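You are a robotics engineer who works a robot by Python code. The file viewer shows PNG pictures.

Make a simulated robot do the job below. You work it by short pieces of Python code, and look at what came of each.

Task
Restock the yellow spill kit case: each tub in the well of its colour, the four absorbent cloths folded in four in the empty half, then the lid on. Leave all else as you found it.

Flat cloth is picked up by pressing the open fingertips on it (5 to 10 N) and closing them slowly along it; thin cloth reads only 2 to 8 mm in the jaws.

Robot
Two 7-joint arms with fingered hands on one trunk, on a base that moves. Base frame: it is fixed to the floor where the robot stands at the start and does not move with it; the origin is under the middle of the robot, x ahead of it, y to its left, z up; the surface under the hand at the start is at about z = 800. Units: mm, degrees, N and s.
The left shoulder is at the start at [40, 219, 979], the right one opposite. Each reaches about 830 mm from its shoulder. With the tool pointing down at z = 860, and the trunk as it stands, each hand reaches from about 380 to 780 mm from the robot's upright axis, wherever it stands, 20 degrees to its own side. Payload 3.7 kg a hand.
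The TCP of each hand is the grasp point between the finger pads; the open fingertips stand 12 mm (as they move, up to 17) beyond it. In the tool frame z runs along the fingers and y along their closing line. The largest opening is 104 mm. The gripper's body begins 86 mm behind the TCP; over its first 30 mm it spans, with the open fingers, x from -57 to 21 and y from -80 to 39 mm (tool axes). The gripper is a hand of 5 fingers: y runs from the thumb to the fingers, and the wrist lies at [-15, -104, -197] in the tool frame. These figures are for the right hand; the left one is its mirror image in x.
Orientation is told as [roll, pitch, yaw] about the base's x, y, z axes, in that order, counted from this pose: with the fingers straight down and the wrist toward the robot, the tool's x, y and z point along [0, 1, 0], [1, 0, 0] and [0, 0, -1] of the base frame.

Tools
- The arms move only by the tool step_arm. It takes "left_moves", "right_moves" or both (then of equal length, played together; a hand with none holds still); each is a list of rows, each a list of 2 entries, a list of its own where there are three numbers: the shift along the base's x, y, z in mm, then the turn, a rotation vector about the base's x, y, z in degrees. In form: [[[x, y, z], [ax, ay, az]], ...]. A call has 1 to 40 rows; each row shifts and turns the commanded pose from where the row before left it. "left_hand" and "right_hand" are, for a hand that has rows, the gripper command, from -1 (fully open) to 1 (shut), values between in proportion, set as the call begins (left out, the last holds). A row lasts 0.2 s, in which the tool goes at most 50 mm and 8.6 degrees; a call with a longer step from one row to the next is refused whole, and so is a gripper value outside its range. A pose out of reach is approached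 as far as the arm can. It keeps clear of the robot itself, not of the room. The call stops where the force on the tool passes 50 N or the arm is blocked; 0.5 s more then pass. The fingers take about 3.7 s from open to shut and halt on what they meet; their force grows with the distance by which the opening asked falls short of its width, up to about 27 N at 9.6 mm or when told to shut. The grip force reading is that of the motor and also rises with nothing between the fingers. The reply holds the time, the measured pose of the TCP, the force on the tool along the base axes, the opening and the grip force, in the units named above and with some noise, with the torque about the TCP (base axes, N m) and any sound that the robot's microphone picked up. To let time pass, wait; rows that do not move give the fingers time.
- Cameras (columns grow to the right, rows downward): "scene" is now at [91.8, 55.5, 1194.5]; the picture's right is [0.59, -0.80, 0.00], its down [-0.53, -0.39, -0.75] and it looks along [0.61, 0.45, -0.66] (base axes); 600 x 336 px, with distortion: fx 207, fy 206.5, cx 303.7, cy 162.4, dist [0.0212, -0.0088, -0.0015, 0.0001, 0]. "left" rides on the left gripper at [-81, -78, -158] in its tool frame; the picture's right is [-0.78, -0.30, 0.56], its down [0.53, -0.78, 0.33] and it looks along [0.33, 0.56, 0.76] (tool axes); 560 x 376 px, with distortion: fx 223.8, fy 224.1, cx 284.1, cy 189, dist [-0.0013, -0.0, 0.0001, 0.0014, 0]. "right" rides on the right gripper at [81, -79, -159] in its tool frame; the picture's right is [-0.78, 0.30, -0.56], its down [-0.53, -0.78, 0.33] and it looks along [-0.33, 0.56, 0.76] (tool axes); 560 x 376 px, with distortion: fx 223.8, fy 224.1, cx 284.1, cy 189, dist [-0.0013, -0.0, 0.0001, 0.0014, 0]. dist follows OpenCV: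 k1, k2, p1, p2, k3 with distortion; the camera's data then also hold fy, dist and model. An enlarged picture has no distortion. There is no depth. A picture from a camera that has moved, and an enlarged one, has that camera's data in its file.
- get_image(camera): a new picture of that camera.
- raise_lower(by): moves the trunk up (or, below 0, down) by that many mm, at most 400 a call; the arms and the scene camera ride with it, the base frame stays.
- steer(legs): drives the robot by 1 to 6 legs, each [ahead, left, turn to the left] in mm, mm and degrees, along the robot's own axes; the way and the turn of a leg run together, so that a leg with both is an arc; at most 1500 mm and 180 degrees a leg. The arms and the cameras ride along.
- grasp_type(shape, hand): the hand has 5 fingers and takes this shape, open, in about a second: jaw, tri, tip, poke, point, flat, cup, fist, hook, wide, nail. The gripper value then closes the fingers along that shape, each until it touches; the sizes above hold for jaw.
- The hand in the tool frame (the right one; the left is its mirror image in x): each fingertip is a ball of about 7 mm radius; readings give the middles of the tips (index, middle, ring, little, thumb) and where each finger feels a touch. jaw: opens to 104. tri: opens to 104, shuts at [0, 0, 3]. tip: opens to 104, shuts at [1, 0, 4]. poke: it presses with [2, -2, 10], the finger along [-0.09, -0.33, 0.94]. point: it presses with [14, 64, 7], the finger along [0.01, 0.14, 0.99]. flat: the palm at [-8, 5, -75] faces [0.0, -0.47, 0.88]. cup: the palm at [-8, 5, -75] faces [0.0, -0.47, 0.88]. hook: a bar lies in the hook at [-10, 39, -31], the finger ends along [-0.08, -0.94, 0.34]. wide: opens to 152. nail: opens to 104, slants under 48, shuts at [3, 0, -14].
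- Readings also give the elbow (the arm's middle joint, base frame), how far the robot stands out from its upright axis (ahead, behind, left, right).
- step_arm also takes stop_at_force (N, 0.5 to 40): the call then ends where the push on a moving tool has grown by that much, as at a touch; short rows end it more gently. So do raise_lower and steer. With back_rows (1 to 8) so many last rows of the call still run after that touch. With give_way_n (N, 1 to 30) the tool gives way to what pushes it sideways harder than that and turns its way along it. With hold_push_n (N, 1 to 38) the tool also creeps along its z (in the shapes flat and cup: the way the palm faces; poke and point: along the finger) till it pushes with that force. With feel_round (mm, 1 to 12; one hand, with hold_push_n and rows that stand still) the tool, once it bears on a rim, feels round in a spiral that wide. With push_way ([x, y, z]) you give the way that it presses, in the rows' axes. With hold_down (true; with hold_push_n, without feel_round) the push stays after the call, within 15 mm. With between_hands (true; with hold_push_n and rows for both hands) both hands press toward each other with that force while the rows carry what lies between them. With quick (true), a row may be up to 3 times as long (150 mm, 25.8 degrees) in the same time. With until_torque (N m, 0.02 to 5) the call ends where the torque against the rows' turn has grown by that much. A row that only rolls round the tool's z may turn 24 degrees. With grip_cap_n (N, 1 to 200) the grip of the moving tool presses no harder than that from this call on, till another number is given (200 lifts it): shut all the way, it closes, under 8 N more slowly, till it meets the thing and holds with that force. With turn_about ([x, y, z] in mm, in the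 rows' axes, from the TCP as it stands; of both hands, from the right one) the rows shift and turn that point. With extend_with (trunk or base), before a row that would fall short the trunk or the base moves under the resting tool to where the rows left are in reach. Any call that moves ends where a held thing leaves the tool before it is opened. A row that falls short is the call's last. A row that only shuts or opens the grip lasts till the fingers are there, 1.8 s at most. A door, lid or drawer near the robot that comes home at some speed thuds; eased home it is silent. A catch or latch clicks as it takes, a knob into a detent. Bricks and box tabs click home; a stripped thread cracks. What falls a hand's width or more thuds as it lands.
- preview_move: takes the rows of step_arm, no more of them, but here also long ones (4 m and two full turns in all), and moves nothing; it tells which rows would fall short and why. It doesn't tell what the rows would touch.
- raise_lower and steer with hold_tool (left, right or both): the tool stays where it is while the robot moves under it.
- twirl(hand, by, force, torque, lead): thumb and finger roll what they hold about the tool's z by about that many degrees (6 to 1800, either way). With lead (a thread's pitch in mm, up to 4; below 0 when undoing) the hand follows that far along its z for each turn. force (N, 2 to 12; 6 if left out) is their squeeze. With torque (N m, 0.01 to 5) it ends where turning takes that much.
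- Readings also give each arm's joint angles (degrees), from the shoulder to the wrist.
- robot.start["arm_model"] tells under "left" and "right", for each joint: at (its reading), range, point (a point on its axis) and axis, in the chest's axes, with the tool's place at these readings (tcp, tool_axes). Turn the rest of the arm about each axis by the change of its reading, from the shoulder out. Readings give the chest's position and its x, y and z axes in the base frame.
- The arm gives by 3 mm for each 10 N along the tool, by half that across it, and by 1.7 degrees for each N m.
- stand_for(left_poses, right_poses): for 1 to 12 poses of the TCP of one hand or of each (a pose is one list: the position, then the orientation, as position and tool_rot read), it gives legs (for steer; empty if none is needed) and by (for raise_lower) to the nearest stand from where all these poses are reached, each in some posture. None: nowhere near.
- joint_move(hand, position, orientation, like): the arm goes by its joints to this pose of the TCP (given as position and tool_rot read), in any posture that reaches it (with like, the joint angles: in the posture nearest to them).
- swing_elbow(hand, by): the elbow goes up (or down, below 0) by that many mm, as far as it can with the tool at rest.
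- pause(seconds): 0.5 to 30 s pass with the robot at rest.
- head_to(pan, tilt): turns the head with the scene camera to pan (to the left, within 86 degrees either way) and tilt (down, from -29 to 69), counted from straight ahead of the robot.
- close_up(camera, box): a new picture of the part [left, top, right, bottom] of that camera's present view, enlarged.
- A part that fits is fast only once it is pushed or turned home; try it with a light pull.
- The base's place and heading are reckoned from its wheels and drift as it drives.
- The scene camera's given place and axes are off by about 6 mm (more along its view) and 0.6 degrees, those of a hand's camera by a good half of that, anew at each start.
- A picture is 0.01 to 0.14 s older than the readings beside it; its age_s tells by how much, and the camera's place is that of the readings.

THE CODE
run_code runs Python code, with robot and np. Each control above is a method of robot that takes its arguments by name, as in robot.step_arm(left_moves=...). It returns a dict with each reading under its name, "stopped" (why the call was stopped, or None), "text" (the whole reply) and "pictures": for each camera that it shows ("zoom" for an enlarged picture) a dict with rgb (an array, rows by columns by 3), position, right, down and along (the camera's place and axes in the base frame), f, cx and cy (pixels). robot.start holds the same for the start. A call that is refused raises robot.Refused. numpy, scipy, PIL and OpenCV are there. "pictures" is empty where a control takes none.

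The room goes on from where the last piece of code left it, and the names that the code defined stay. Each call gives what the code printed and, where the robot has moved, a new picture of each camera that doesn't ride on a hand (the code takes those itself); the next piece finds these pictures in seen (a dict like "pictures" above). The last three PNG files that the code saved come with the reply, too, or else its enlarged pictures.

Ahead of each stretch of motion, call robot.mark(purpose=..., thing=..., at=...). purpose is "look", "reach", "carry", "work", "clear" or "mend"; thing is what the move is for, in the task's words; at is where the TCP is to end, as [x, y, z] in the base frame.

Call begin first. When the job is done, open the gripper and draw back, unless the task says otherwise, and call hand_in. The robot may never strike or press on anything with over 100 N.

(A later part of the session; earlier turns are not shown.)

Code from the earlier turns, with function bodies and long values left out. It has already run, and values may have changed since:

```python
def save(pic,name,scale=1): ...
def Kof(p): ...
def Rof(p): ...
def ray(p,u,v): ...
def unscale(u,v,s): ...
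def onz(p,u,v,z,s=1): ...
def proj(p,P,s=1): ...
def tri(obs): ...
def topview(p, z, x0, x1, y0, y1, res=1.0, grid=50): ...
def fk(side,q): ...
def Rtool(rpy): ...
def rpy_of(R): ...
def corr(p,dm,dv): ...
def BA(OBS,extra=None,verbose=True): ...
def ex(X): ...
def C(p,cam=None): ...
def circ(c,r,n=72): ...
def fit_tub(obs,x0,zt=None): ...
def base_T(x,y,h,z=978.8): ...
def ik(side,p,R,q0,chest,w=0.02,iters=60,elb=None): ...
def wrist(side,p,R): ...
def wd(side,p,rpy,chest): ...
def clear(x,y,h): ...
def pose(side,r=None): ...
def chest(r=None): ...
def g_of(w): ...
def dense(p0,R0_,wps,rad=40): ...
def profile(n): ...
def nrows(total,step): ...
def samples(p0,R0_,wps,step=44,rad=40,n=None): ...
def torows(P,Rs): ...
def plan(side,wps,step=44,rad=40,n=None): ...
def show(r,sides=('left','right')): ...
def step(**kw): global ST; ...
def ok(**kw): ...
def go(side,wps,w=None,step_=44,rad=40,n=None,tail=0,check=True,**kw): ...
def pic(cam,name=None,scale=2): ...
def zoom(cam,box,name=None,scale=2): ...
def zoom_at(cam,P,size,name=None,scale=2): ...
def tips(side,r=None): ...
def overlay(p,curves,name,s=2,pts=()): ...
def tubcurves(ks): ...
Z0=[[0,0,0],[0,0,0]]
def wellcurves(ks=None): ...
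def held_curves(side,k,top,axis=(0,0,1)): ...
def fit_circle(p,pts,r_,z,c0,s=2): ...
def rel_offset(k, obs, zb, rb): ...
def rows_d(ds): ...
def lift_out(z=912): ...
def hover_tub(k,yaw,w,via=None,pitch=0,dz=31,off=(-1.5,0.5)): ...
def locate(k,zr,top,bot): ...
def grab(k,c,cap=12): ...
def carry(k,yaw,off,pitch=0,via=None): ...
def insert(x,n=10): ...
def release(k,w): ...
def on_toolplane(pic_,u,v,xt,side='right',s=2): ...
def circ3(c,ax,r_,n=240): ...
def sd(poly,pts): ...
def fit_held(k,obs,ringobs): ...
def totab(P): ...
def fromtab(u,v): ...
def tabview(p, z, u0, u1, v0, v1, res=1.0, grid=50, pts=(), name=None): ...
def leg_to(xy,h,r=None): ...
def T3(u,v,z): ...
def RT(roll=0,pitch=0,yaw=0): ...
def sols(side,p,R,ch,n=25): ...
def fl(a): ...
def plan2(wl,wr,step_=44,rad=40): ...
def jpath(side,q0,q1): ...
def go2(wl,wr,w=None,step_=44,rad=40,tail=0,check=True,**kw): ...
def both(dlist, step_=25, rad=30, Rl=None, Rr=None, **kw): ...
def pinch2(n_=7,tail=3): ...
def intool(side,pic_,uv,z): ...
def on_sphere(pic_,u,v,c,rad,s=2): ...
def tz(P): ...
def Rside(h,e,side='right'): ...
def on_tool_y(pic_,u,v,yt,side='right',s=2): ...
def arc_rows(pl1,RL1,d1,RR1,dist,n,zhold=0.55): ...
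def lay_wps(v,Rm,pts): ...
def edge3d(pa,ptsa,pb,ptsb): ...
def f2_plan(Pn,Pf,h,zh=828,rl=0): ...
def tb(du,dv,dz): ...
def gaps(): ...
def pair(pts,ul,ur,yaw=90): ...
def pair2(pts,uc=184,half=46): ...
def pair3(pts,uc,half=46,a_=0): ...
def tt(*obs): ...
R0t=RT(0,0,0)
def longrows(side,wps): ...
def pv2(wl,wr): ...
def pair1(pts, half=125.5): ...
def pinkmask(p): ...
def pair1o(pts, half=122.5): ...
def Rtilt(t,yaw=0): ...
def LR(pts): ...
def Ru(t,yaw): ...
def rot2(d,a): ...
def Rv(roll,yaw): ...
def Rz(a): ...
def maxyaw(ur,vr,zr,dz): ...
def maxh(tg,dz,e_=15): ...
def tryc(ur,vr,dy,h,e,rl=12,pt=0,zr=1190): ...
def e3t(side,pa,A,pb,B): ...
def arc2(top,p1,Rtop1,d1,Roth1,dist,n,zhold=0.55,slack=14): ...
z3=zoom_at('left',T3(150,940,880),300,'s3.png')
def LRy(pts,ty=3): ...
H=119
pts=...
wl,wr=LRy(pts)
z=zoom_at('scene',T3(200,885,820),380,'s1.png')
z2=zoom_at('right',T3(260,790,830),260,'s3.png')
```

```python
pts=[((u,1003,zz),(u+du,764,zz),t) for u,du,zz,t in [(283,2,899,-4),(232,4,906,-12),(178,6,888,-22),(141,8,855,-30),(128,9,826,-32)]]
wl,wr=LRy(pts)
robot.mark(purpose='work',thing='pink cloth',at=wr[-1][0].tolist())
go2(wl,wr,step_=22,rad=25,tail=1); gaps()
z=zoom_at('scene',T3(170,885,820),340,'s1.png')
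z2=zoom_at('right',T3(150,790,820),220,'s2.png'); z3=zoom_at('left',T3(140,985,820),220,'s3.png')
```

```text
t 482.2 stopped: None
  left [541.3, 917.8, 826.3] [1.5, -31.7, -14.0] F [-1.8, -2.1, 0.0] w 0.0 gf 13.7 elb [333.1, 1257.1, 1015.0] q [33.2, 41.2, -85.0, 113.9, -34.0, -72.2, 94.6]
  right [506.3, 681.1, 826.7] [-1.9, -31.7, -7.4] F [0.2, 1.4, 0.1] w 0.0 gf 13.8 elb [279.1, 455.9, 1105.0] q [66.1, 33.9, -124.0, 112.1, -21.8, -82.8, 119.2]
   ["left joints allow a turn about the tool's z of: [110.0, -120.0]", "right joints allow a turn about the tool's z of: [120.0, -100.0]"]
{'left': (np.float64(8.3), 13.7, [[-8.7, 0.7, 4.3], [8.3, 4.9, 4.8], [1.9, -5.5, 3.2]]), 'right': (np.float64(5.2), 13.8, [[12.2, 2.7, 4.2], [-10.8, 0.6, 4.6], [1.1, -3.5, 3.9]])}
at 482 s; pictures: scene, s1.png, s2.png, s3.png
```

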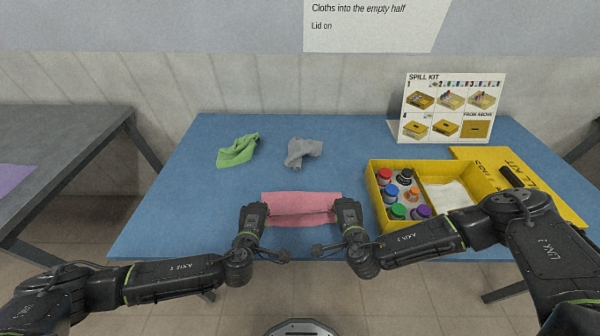

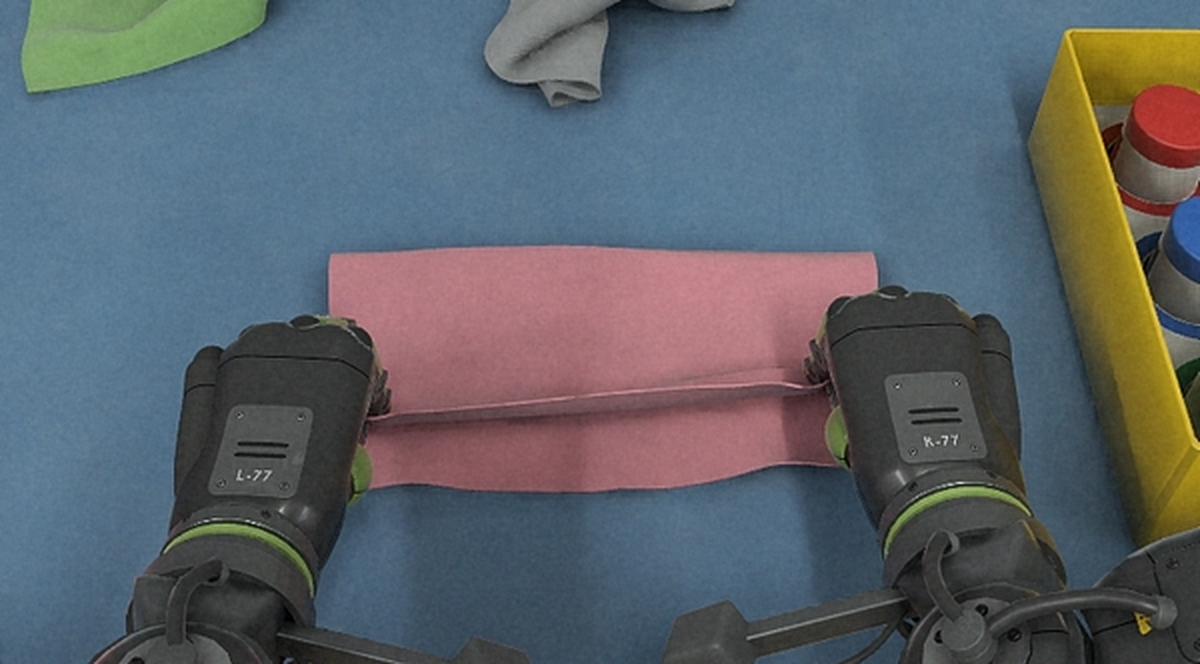

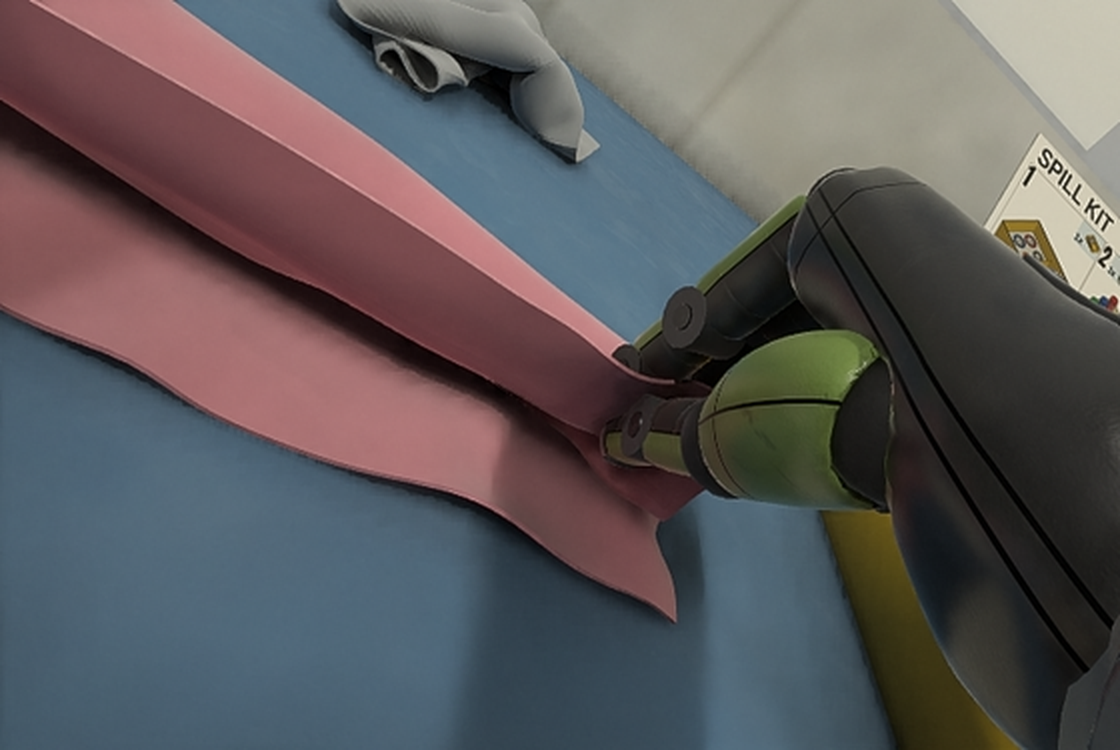

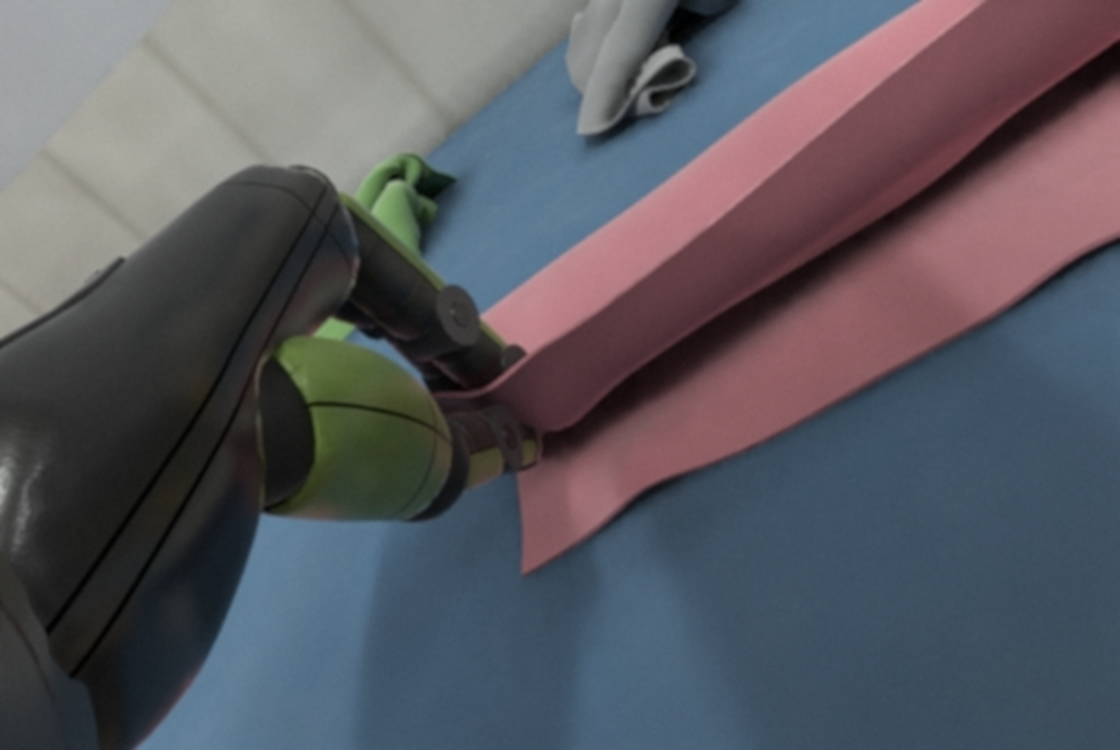

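```python
for nm,(p,u,v,zz) in dict(BL=(z3,524,573,800),BR=(z2,675,622,800),mid=(z,590,491,800),e_r=(z,800,464,802),fL=(z,335,255,806),fM=(z,560,246,806),fR=(z,872,253,806)).items(): print(nm,tz(onz(C(p),u,v,zz,2)).round(0))
print(edge3d(z,[(420,414),(520,403),(600,395),(700,387),(780,383)],z2,[(60,5),(250,122),(430,237),(570,322),(640,375)]))
```

```text
BL [ 101. 1017.  800.]
BR [108. 731. 800.]
mid [ 95. 890. 800.]
e_r [108. 788. 802.]
fL [ 228. 1028.  806.]
fM [234. 907. 806.]
fR [229. 738. 806.]
[(array([140., 954., 820.]), 22.5), (array([120., 921., 841.]), 2.4), (array([120., 885., 845.]), 0.1), (array([124., 838., 845.]), 0.1), (array([125., 801., 847.]), 0.0)]
at 482 s; pictures: none, as the robot has not moved
```

```python
robot.mark(purpose='clear',thing='pink cloth',at=T3(90,764,860).tolist())
both([(-2,0,-4)],step_=10)
step(left_moves=[Z0]*3,right_moves=[Z0]*3,left_hand=g_of(13),right_hand=g_of(13))
both([(-22,1,0),(-48,4,6),(-62,8,35)],step_=16,rad=10,tail=1)
z=zoom_at('scene',T3(170,885,820),340,'s1.png')
z2=zoom_at('right',T3(150,790,810),240,'s2.png'); z3=zoom_at('left',T3(140,985,810),240,'s3.png')
```

```text
t 482.8 stopped: None
  left [539.8, 918.0, 821.6] [1.5, -31.7, -14.0] F [-1.8, -1.7, -0.1] w 0.0 gf 14.0 elb [330.9, 1255.9, 1014.0] q [32.7, 41.0, -85.1, 113.3, -34.7, -72.0, 95.1]
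  right [504.3, 681.7, 822.7] [-1.9, -31.7, -7.3] F [0.1, 1.3, 0.2] w 0.0 gf 13.9 elb [278.0, 458.1, 1102.0] q [65.4, 33.7, -124.0, 111.7, -22.3, -83.0, 119.4]
   ["left joints allow a turn about the tool's z of: [110.0, -120.0]", "right joints allow a turn about the tool's z of: [90.0, -100.0]"]
t 484.1 stopped: None
  left [540.0, 918.5, 821.8] [1.6, -31.7, -14.0] F [-1.7, -0.7, 0.0] w 13.5 gf 0.0 elb [331.1, 1257.0, 1014.1] q [32.7, 41.1, -85.1, 113.4, -34.7, -71.9, 95.1]
  right [504.5, 681.5, 822.8] [-1.9, -31.7, -7.3] F [-0.1, 0.1, 0.3] w 14.6 gf 0.1 elb [278.0, 457.0, 1101.9] q [65.5, 33.7, -124.1, 111.7, -22.4, -82.9, 119.4]
   ["left joints allow a turn about the tool's z of: [110.0, -120.0]", "right joints allow a turn about the tool's z of: [90.0, -100.0]"]
t 486.2 stopped: None
  left [480.3, 937.4, 857.0] [1.5, -31.7, -14.0] F [-1.5, -1.0, 0.0] w 13.5 gf 0.1 elb [309.1, 1283.0, 1019.1] q [28.0, 46.1, -86.5, 127.6, -38.7, -80.6, 91.6]
  right [444.7, 700.6, 857.7] [-2.0, -31.7, -7.2] F [-0.4, -0.1, 0.5] w 14.6 gf 0.0 elb [260.0, 448.0, 1089.9] q [61.4, 36.5, -122.2, 125.5, -26.2, -94.3, 112.4]
   ["left joints allow a turn about the tool's z of: [110.0, -110.0]", "right joints allow a turn about the tool's z of: [100.0, -100.0]"]
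at 486 s; pictures: scene, s1.png, s2.png, s3.png
```

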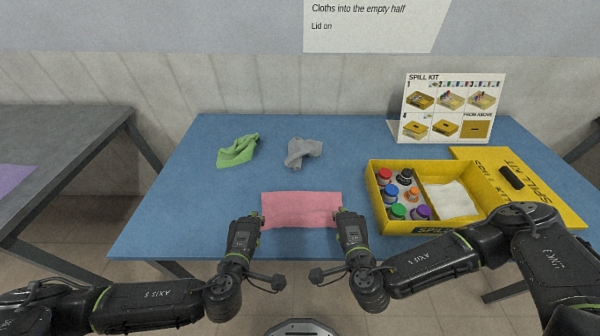

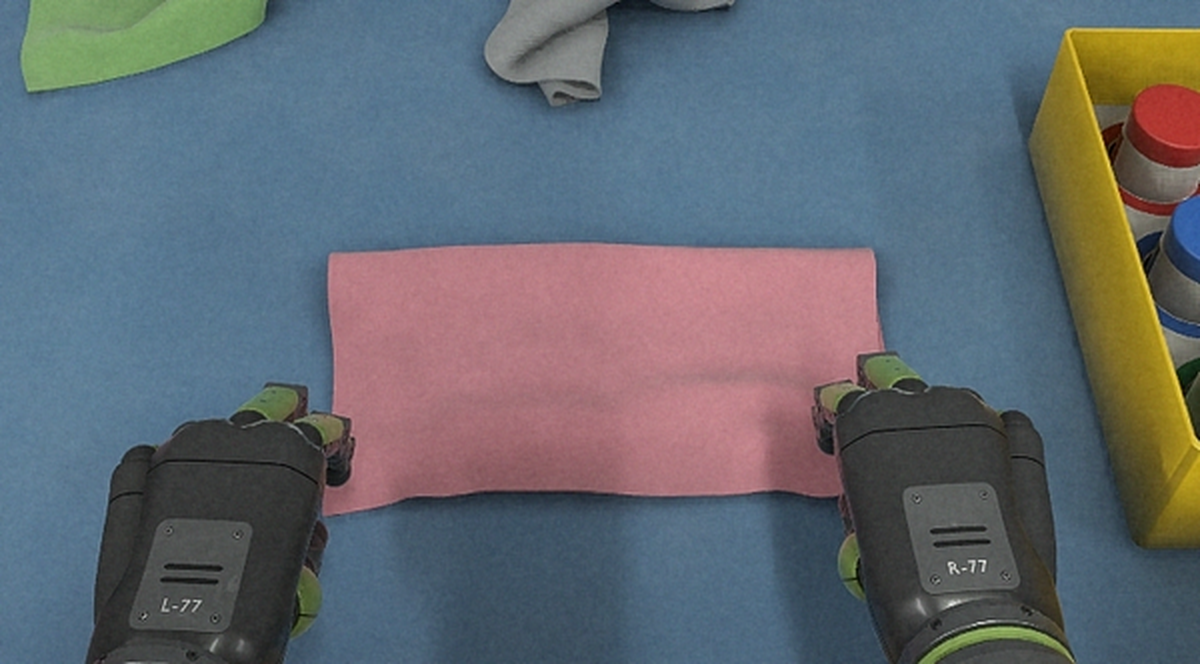

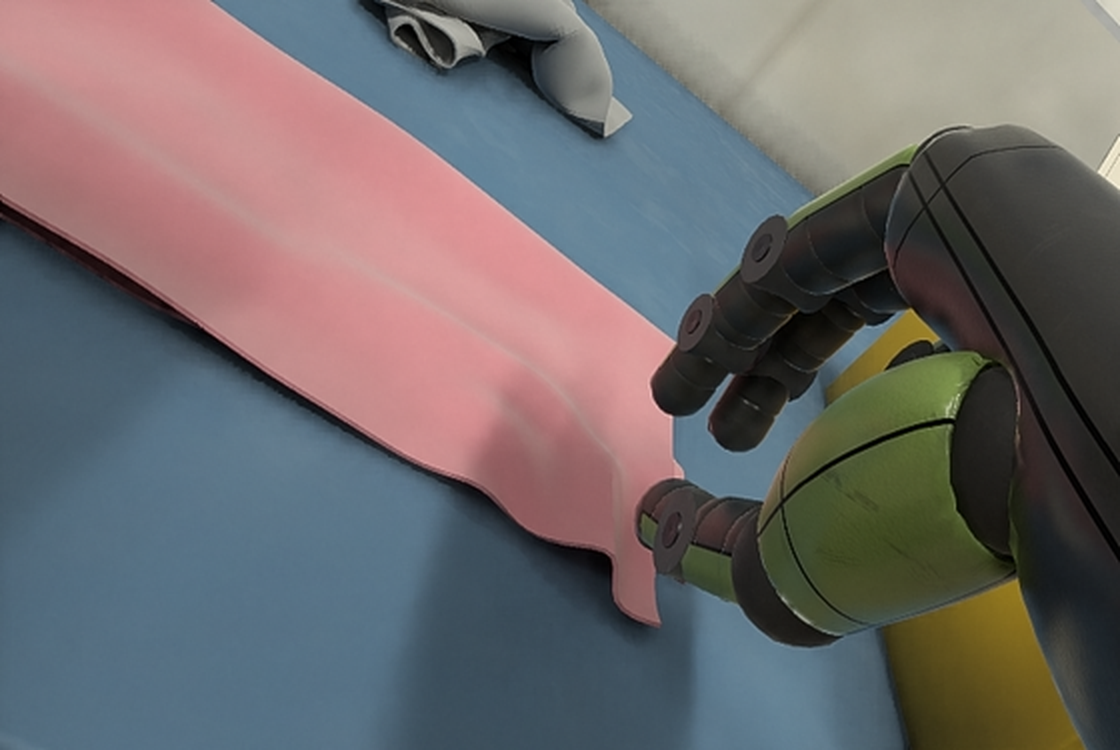

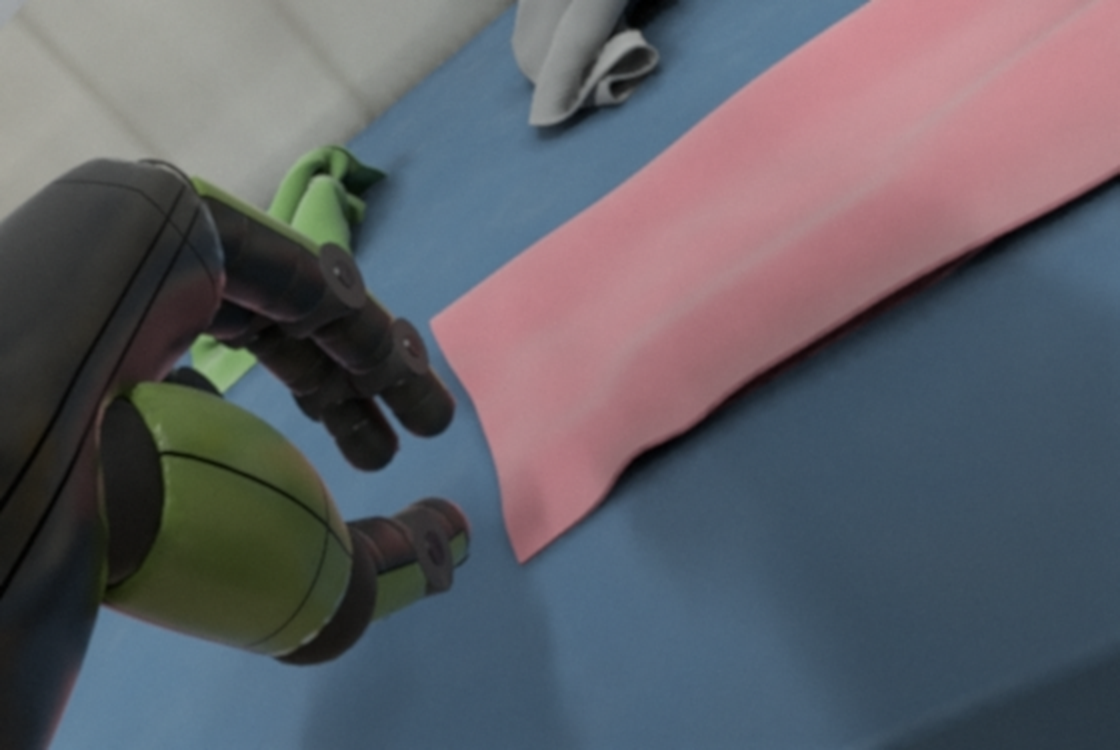

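```python
robot.mark(purpose='reach',thing='pink cloth',at=T3(164,878,832).tolist())
a=plan2([(T3(85,1060,900),Rtilt(-20,-10)),(T3(150,1160,950),RT(0,0,-25))],[(T3(100,785,890),Rtilt(-18,25)),(T3(160,870,880),RT(0,0,88)),(T3(164,878,834),RT(0,0,90))],40,30)
for k in a: a[k]+=[Z0]
assert ok(**a); step(**a,left_hand=g_of(44),right_hand=g_of(50),grip_cap_n=22)
z=zoom_at('scene',T3(170,885,820),340,'s1.png')
im=tabview(C(z),803,60,270,700,1060,0.33,20,name='s2.png')
z2=zoom_at('right',T3(160,860,805),330,'s3.png')
```

```text
t 489.9 stopped: None
  left [593.1, 1069.3, 950.0] [0.1, -0.6, -36.2] F [-0.3, -0.1, 0.0] w 43.2 gf 0.0 elb [322.1, 1363.0, 1186.0] q [67.1, 72.2, -78.6, 113.9, 65.3, -47.6, 22.9]
  right [553.6, 789.5, 833.8] [0.2, -0.2, 79.3] F [-0.4, -0.2, 0.3] w 49.7 gf 0.1 elb [370.0, 558.1, 1230.9] q [93.4, 10.7, -139.1, 73.1, -10.0, 27.0, 92.6]
   ["left joints allow a turn about the tool's z of: [180.0, -150.0]", "right joints allow a turn about the tool's z of: [30.0, -60.0]"]
at 490 s; pictures: scene, s1.png, s2.png, s3.png
```

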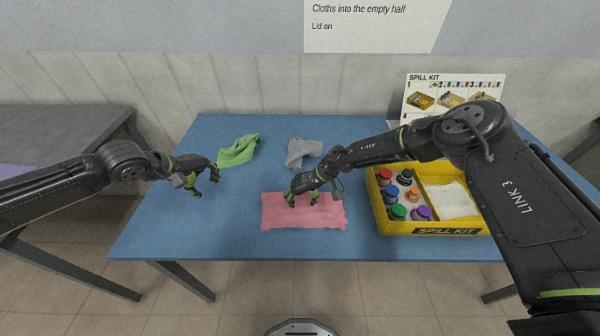

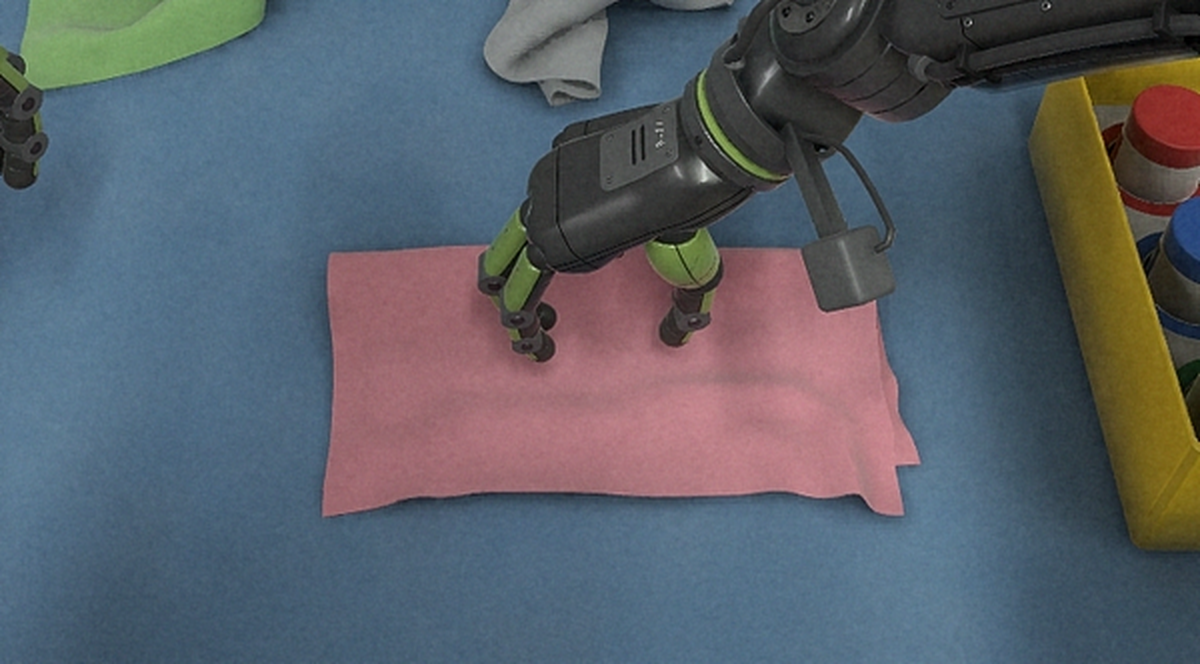

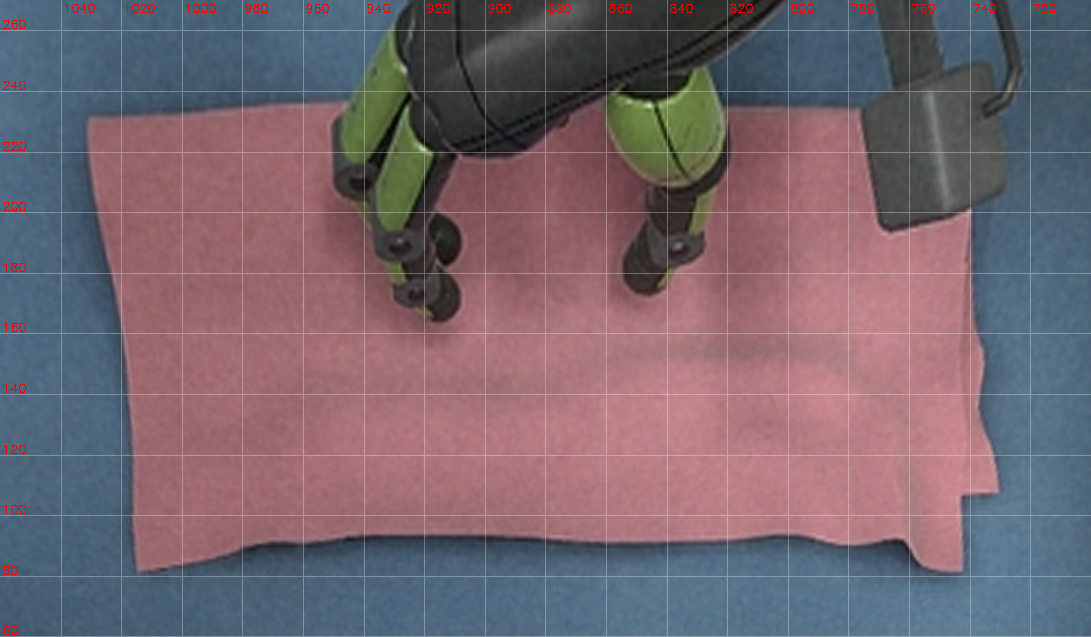

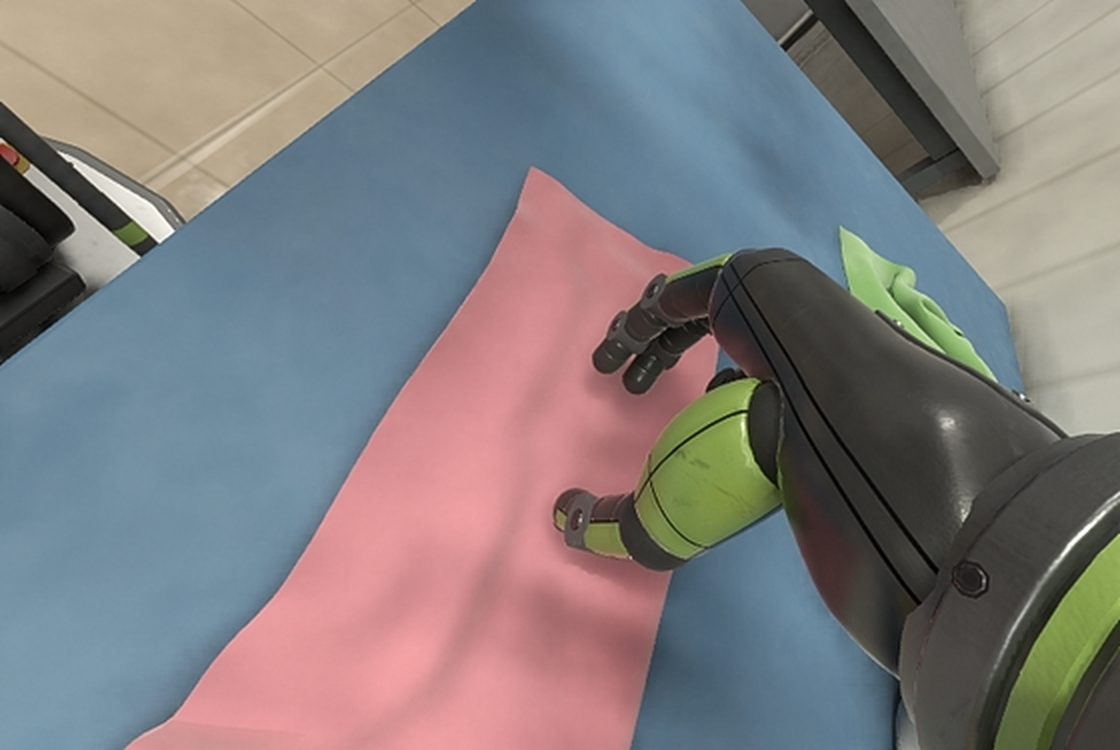

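```python
robot.mark(purpose='work',thing='pink cloth',at=T3(166,877,812).tolist())
go('right',[(T3(166,877,822),RT(0,0,89))],step_=20)
step(right_moves=rows_d([[0,0,-6],[0,0,-3]])+[Z0]*4,hold_push_n=8)
step(right_moves=[Z0]*4,right_hand=1,hold_push_n=8)
gaps()
z=zoom_at('scene',T3(170,885,820),300,'s1.png')
im=tabview(C(z),803,60,270,700,1060,0.33,20,name='s2.png')
z2=zoom_at('right',T3(160,860,805),260,'s3.png'); print(tz(pose('right')[0]))
```

```text
t 491.0 stopped: None
  right [555.4, 786.5, 822.3] [-0.2, -0.1, 78.1] F [-0.3, 0.2, 0.7] w 49.7 gf 0.0 elb [370.0, 556.7, 1223.0] q [91.9, 10.7, -139.2, 72.2, -9.9, 25.6, 92.2]
   ["right joints allow a turn about the tool's z of: [30.0, -60.0]"]
t 492.4 stopped: None
  right [556.0, 786.6, 810.2] [-0.3, -0.1, 78.2] F [-1.4, -1.0, 9.8] w 50.0 gf 0.2 elb [370.8, 560.0, 1211.0] q [89.8, 10.3, -138.8, 70.1, -10.1, 25.7, 91.2]
   ["right joints allow a turn about the tool's z of: [190.0, -50.0]"]
t 495.9 stopped: None
  right [556.1, 786.4, 810.8] [-0.4, -0.1, 78.2] F [-0.6, -0.8, 8.0] w 0.0 gf 22.0 elb [371.1, 560.1, 1212.0] q [89.9, 10.3, -138.8, 70.2, -10.1, 25.7, 91.3]
   ["right joints allow a turn about the tool's z of: [190.0, -50.0]"]
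{'left': (np.float64(59.4), 0.1, [[-8.4, 29.1, 4.2], [9.3, 29.2, 4.2], [-0.5, -30.2, 2.7]]), 'right': (np.float64(15.2), 22.0, [[8.6, 1.2, 4.3], [-6.9, 3.9, 3.6], [-0.6, -12.6, 3.5]])}
[166.8 876.7 810.8]
at 496 s; pictures: scene, s1.png, s2.png, s3.png
```

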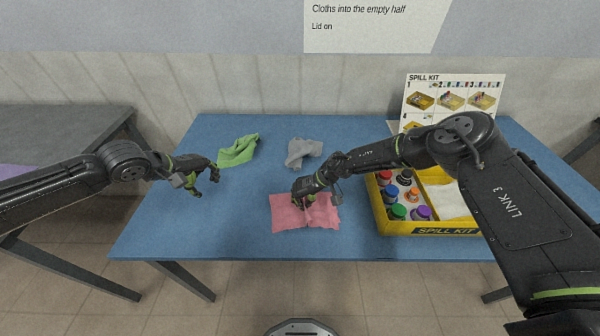

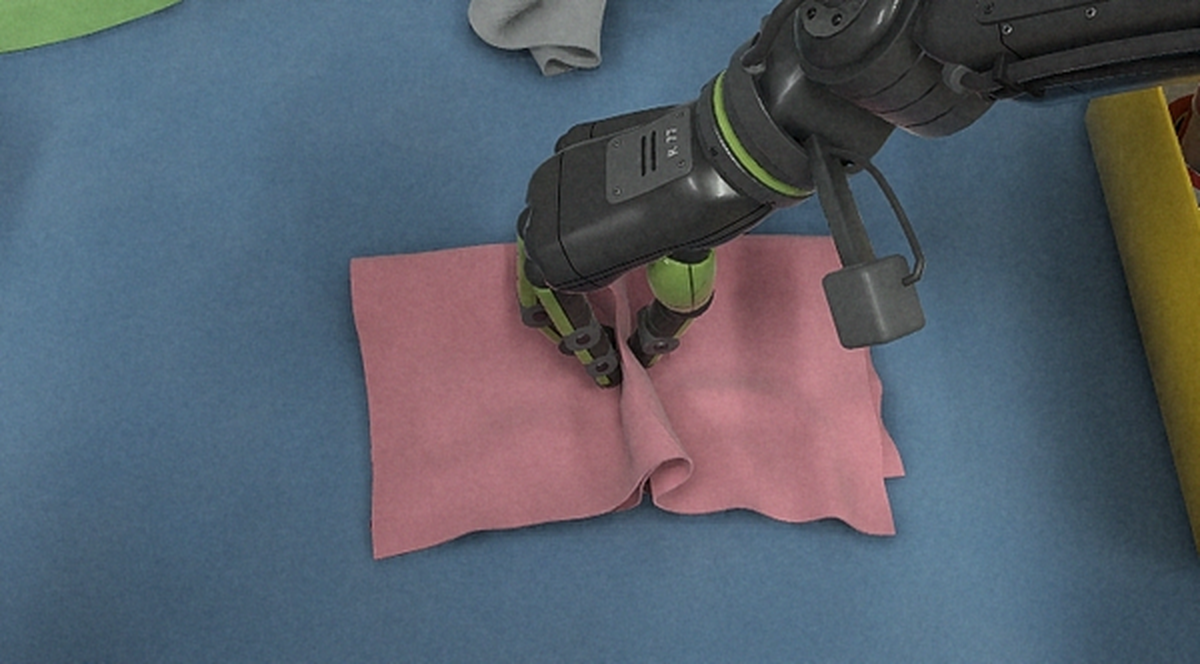

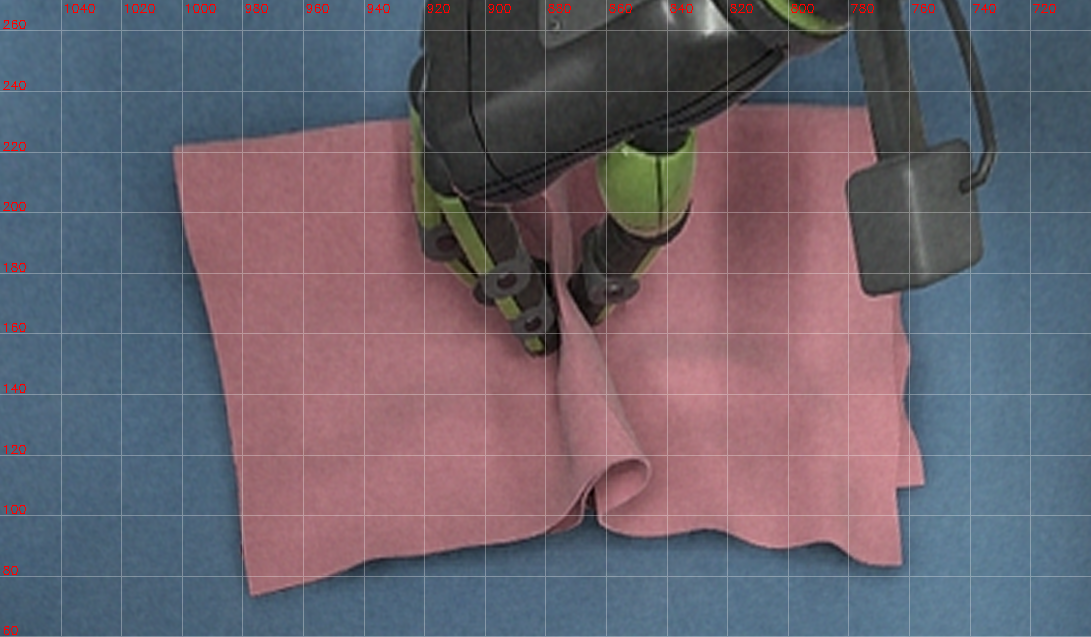

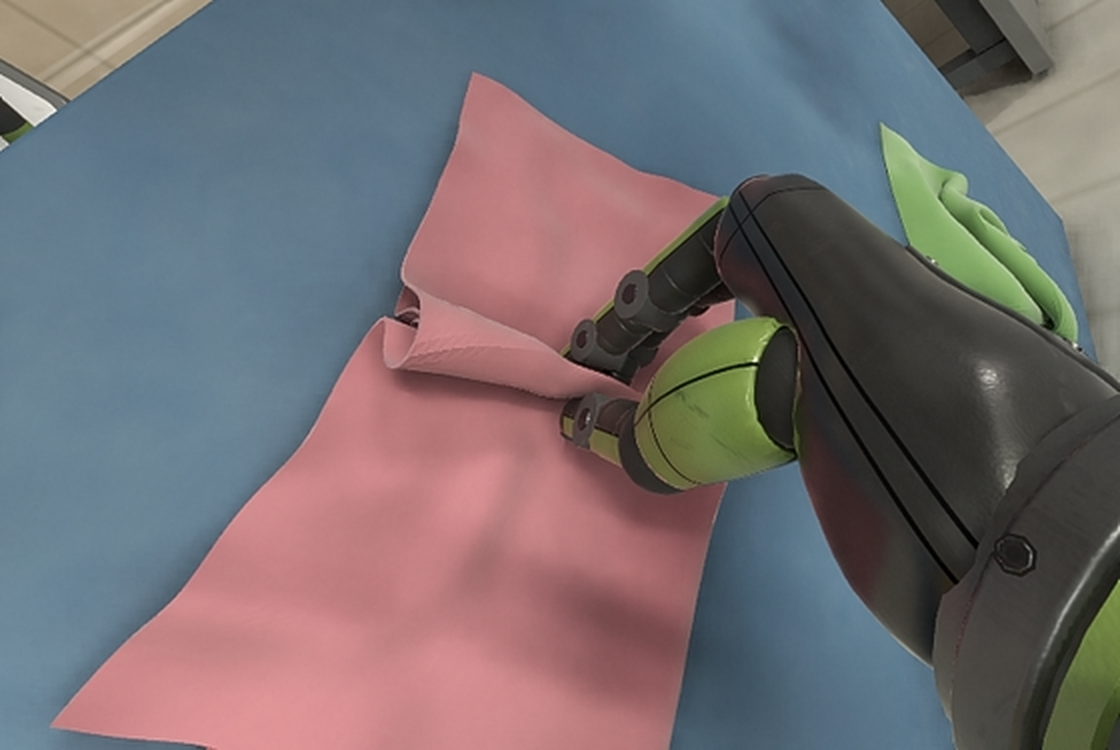

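```python
wps=[(T3(167,875,860),None),(T3(170,860,990),RT(0,0,88)),(T3(200,740,1065),RT(0,0,60))]
pv2(None,wps+[(T3(255,520,1065),RT(0,0,20)),(T3(268,360,1060),R0t),(T3(268,360,945),R0t),(T3(148,360,835),R0t)])
robot.mark(purpose='carry',thing='folded pink cloth',at=T3(148,360,835).tolist())
go('right',wps,step_=28,rad=40,tail=2); gaps()
z=zoom_at('scene',T3(200,740,990),300,'s1.png')
z2=zoom_at('right',T3(200,740,990),260,'s3.png'); z3=zoom_at('left',T3(200,740,990),300,'s2.png')
```

```text
every row is in reach
right fingertips at the last pose, as now bent (base frame): [[442.0, 291.0, 827.0], [442.0, 275.0, 827.0], [429.0, 259.0, 895.0], [427.0, 247.0, 901.0], [428.0, 284.0, 828.0]]
t 499.6 stopped: None
  right [562.1, 645.3, 1061.4] [0.5, 0.0, 49.2] F [-0.3, 0.4, -0.1] w 0.0 gf 22.0 elb [253.1, 442.0, 1363.0] q [124.6, 37.7, -135.9, 93.7, -39.8, 34.8, 144.1]
   ["right joints allow a turn about the tool's z of: [10.0, -340.0]"]
{'left': (np.float64(59.4), 0.1, [[-8.4, 29.1, 4.2], [9.3, 29.2, 4.2], [-0.5, -30.2, 2.7]]), 'right': (np.float64(13.8), 22.0, [[10.9, -0.5, 3.2], [-7.0, 4.7, 4.6], [-0.6, -11.7, 4.4]])}
at 501 s; pictures: scene, s1.png, s3.png, s2.png
```

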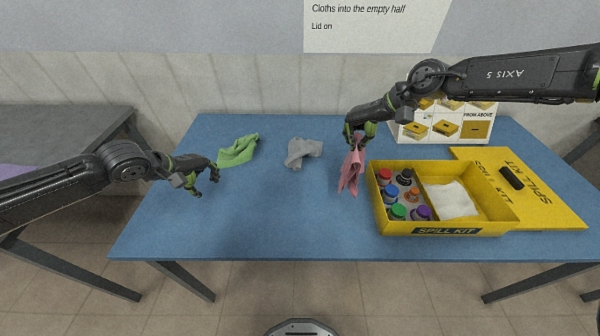

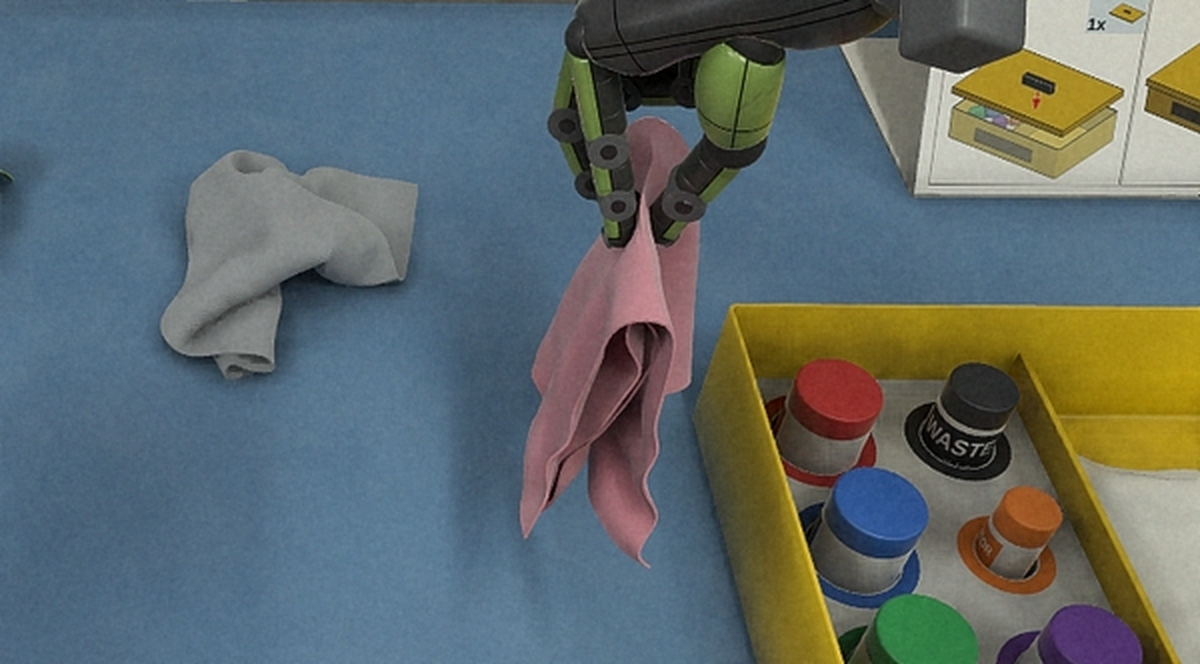

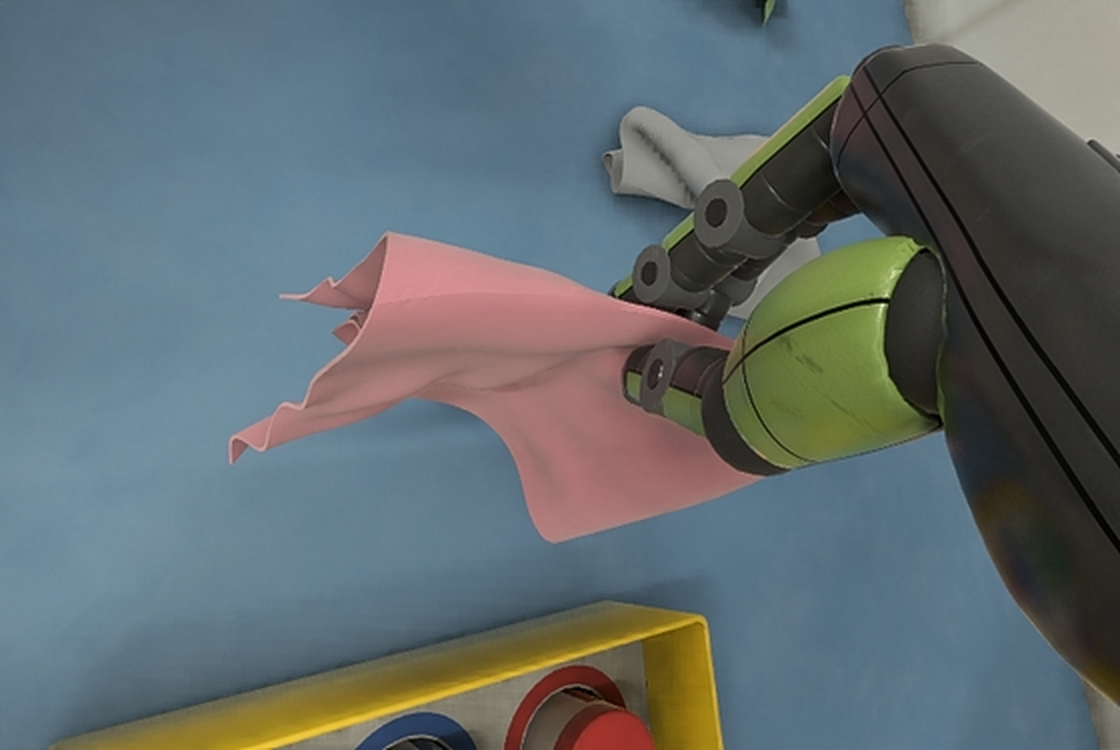

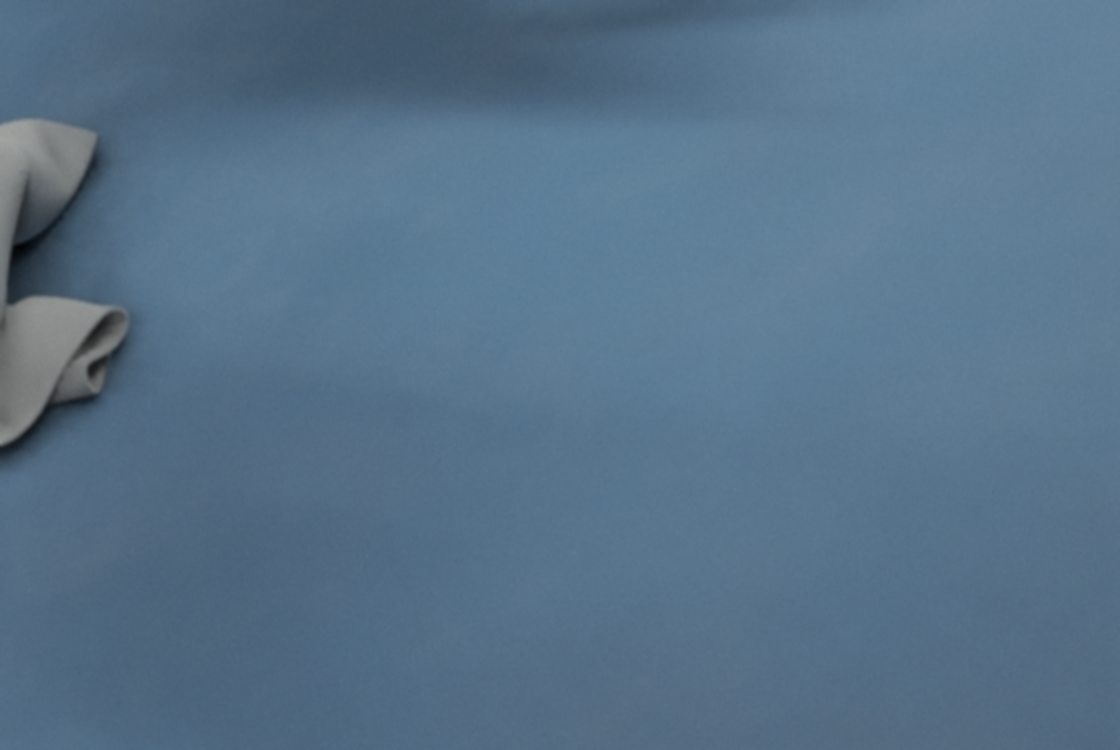

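```python
tt((z,649,567),(z2,232,463)); tt((z,526,538),(z2,281,296)); tt((z,690,388),(z2,550,542)); tt((z,640,322),(z2,383,270))
```

```text
[109. 727. 941.] [0.4, 0.4] in right tool [ 70. -56. 121.]
[121. 778. 947.] [0.2, 0.2] in right tool [ 86.  -6. 115.]
[216. 685. 934.] [0.4, 0.4] in right tool [-43. -38. 127.]
[ 124.  752. 1074.] [1.4, 1.4] in right tool [ 72. -26. -12.]
at 501 s; pictures: none, as the robot has not moved
```

```python
go('right',[(T3(175,520,1068),RT(0,0,22)),(T3(145,351,1062),R0t),(T3(138,351,985),R0t),(T3(126,351,950),R0t)],step_=38,rad=50,tail=1); gaps()
z=zoom_at('scene',T3(165,357,860),300,'s1.png')
z2=zoom_at('right',T3(130,357,860),280,'s3.png')
```

```text
t 507.1 stopped: None
  right [418.0, 277.8, 949.8] [-0.2, 0.1, -10.9] F [-0.1, 0.3, -0.2] w 0.0 gf 21.7 elb [77.9, 416.0, 1028.9] q [10.5, 48.6, 21.7, 91.0, -126.9, 81.0, 165.9]
   ["right joints allow a turn about the tool's z of: [20.0, -100.0]"]
{'left': (np.float64(59.4), 0.1, [[-8.4, 29.1, 4.2], [9.3, 29.2, 4.2], [-0.5, -30.2, 2.7]]), 'right': (np.float64(14.4), 21.7, [[10.2, -0.4, 2.7], [-7.0, 4.7, 4.6], [-3.6, -12.2, 2.8]])}
at 508 s; pictures: scene, s1.png, s3.png
```

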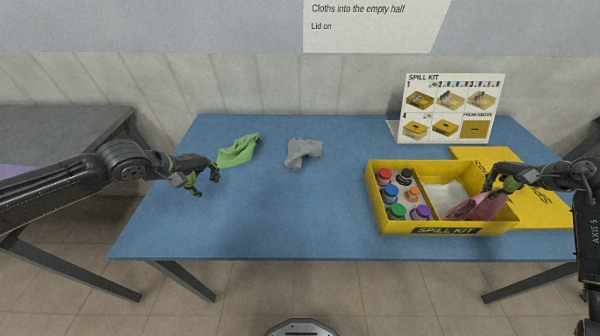

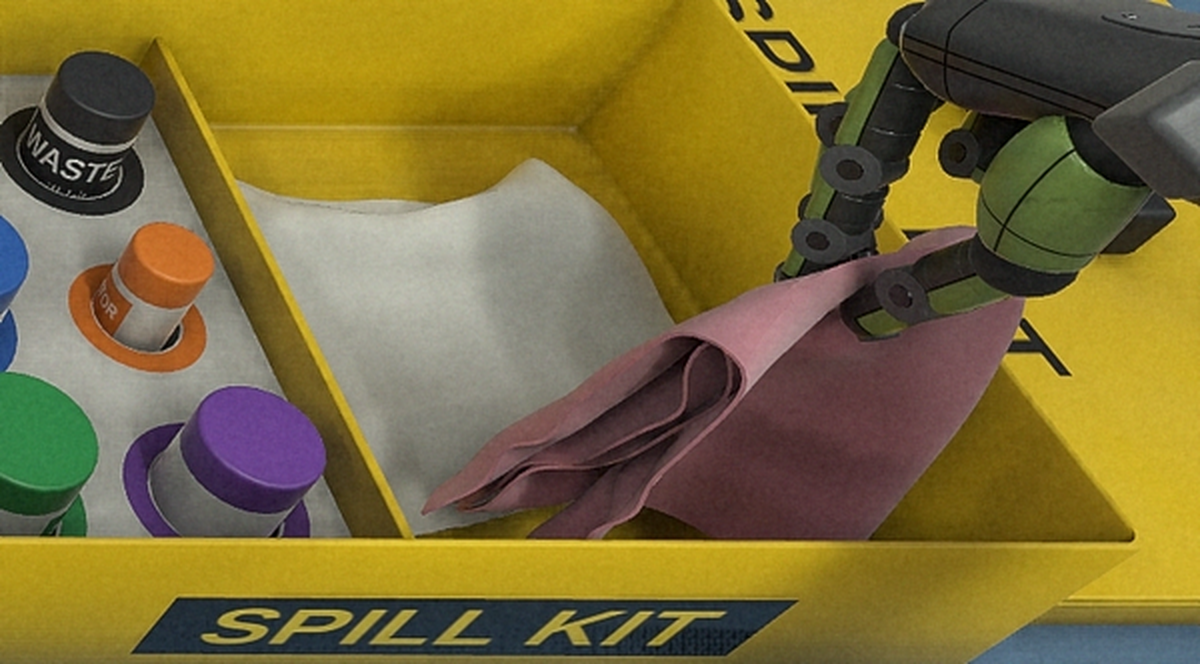

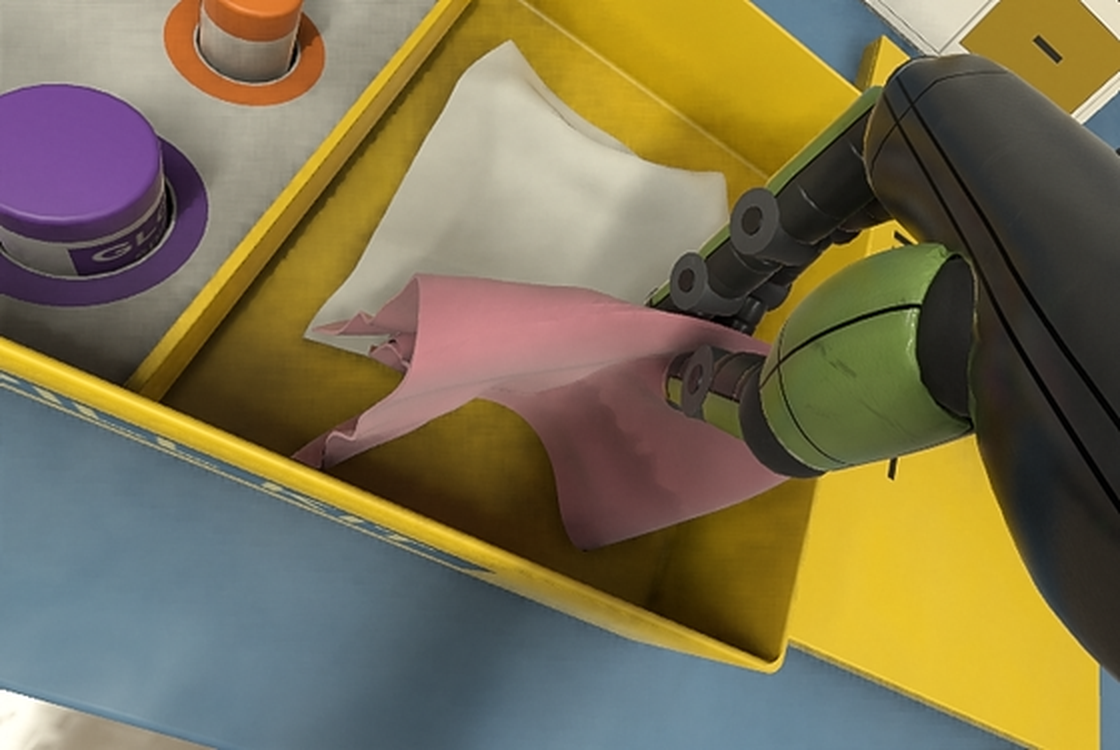

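```python
go('right',[(T3(116,351,936),R0t),(T3(150,351,902),R0t),(T3(200,351,872),R0t),(T3(250,351,853),R0t),(T3(264,351,848),R0t),(T3(257,351,836),R0t)],step_=20,rad=12,tail=1); gaps()
z=zoom_at('scene',T3(190,357,840),300,'s1.png')
z2=zoom_at('right',T3(190,357,820),280,'s3.png')
```

```text
t 510.4 stopped: None
  right [545.3, 253.3, 836.7] [-0.1, -0.1, -11.1] F [0.0, 0.2, 0.6] w 0.0 gf 21.9 elb [209.1, 444.1, 1045.0] q [40.0, 36.6, 1.1, 45.2, -135.7, 58.6, 149.2]
   ["right joints allow a turn about the tool's z of: [20.0, -20.0]"]
{'left': (np.float64(59.4), 0.0, [[-8.4, 29.1, 4.2], [9.3, 29.2, 4.2], [-0.5, -30.2, 2.7]]), 'right': (np.float64(14.4), 21.9, [[10.2, -0.4, 2.7], [-7.0, 4.7, 4.6], [-3.6, -12.2, 2.8]])}
at 511 s; pictures: scene, s1.png, s3.png
```

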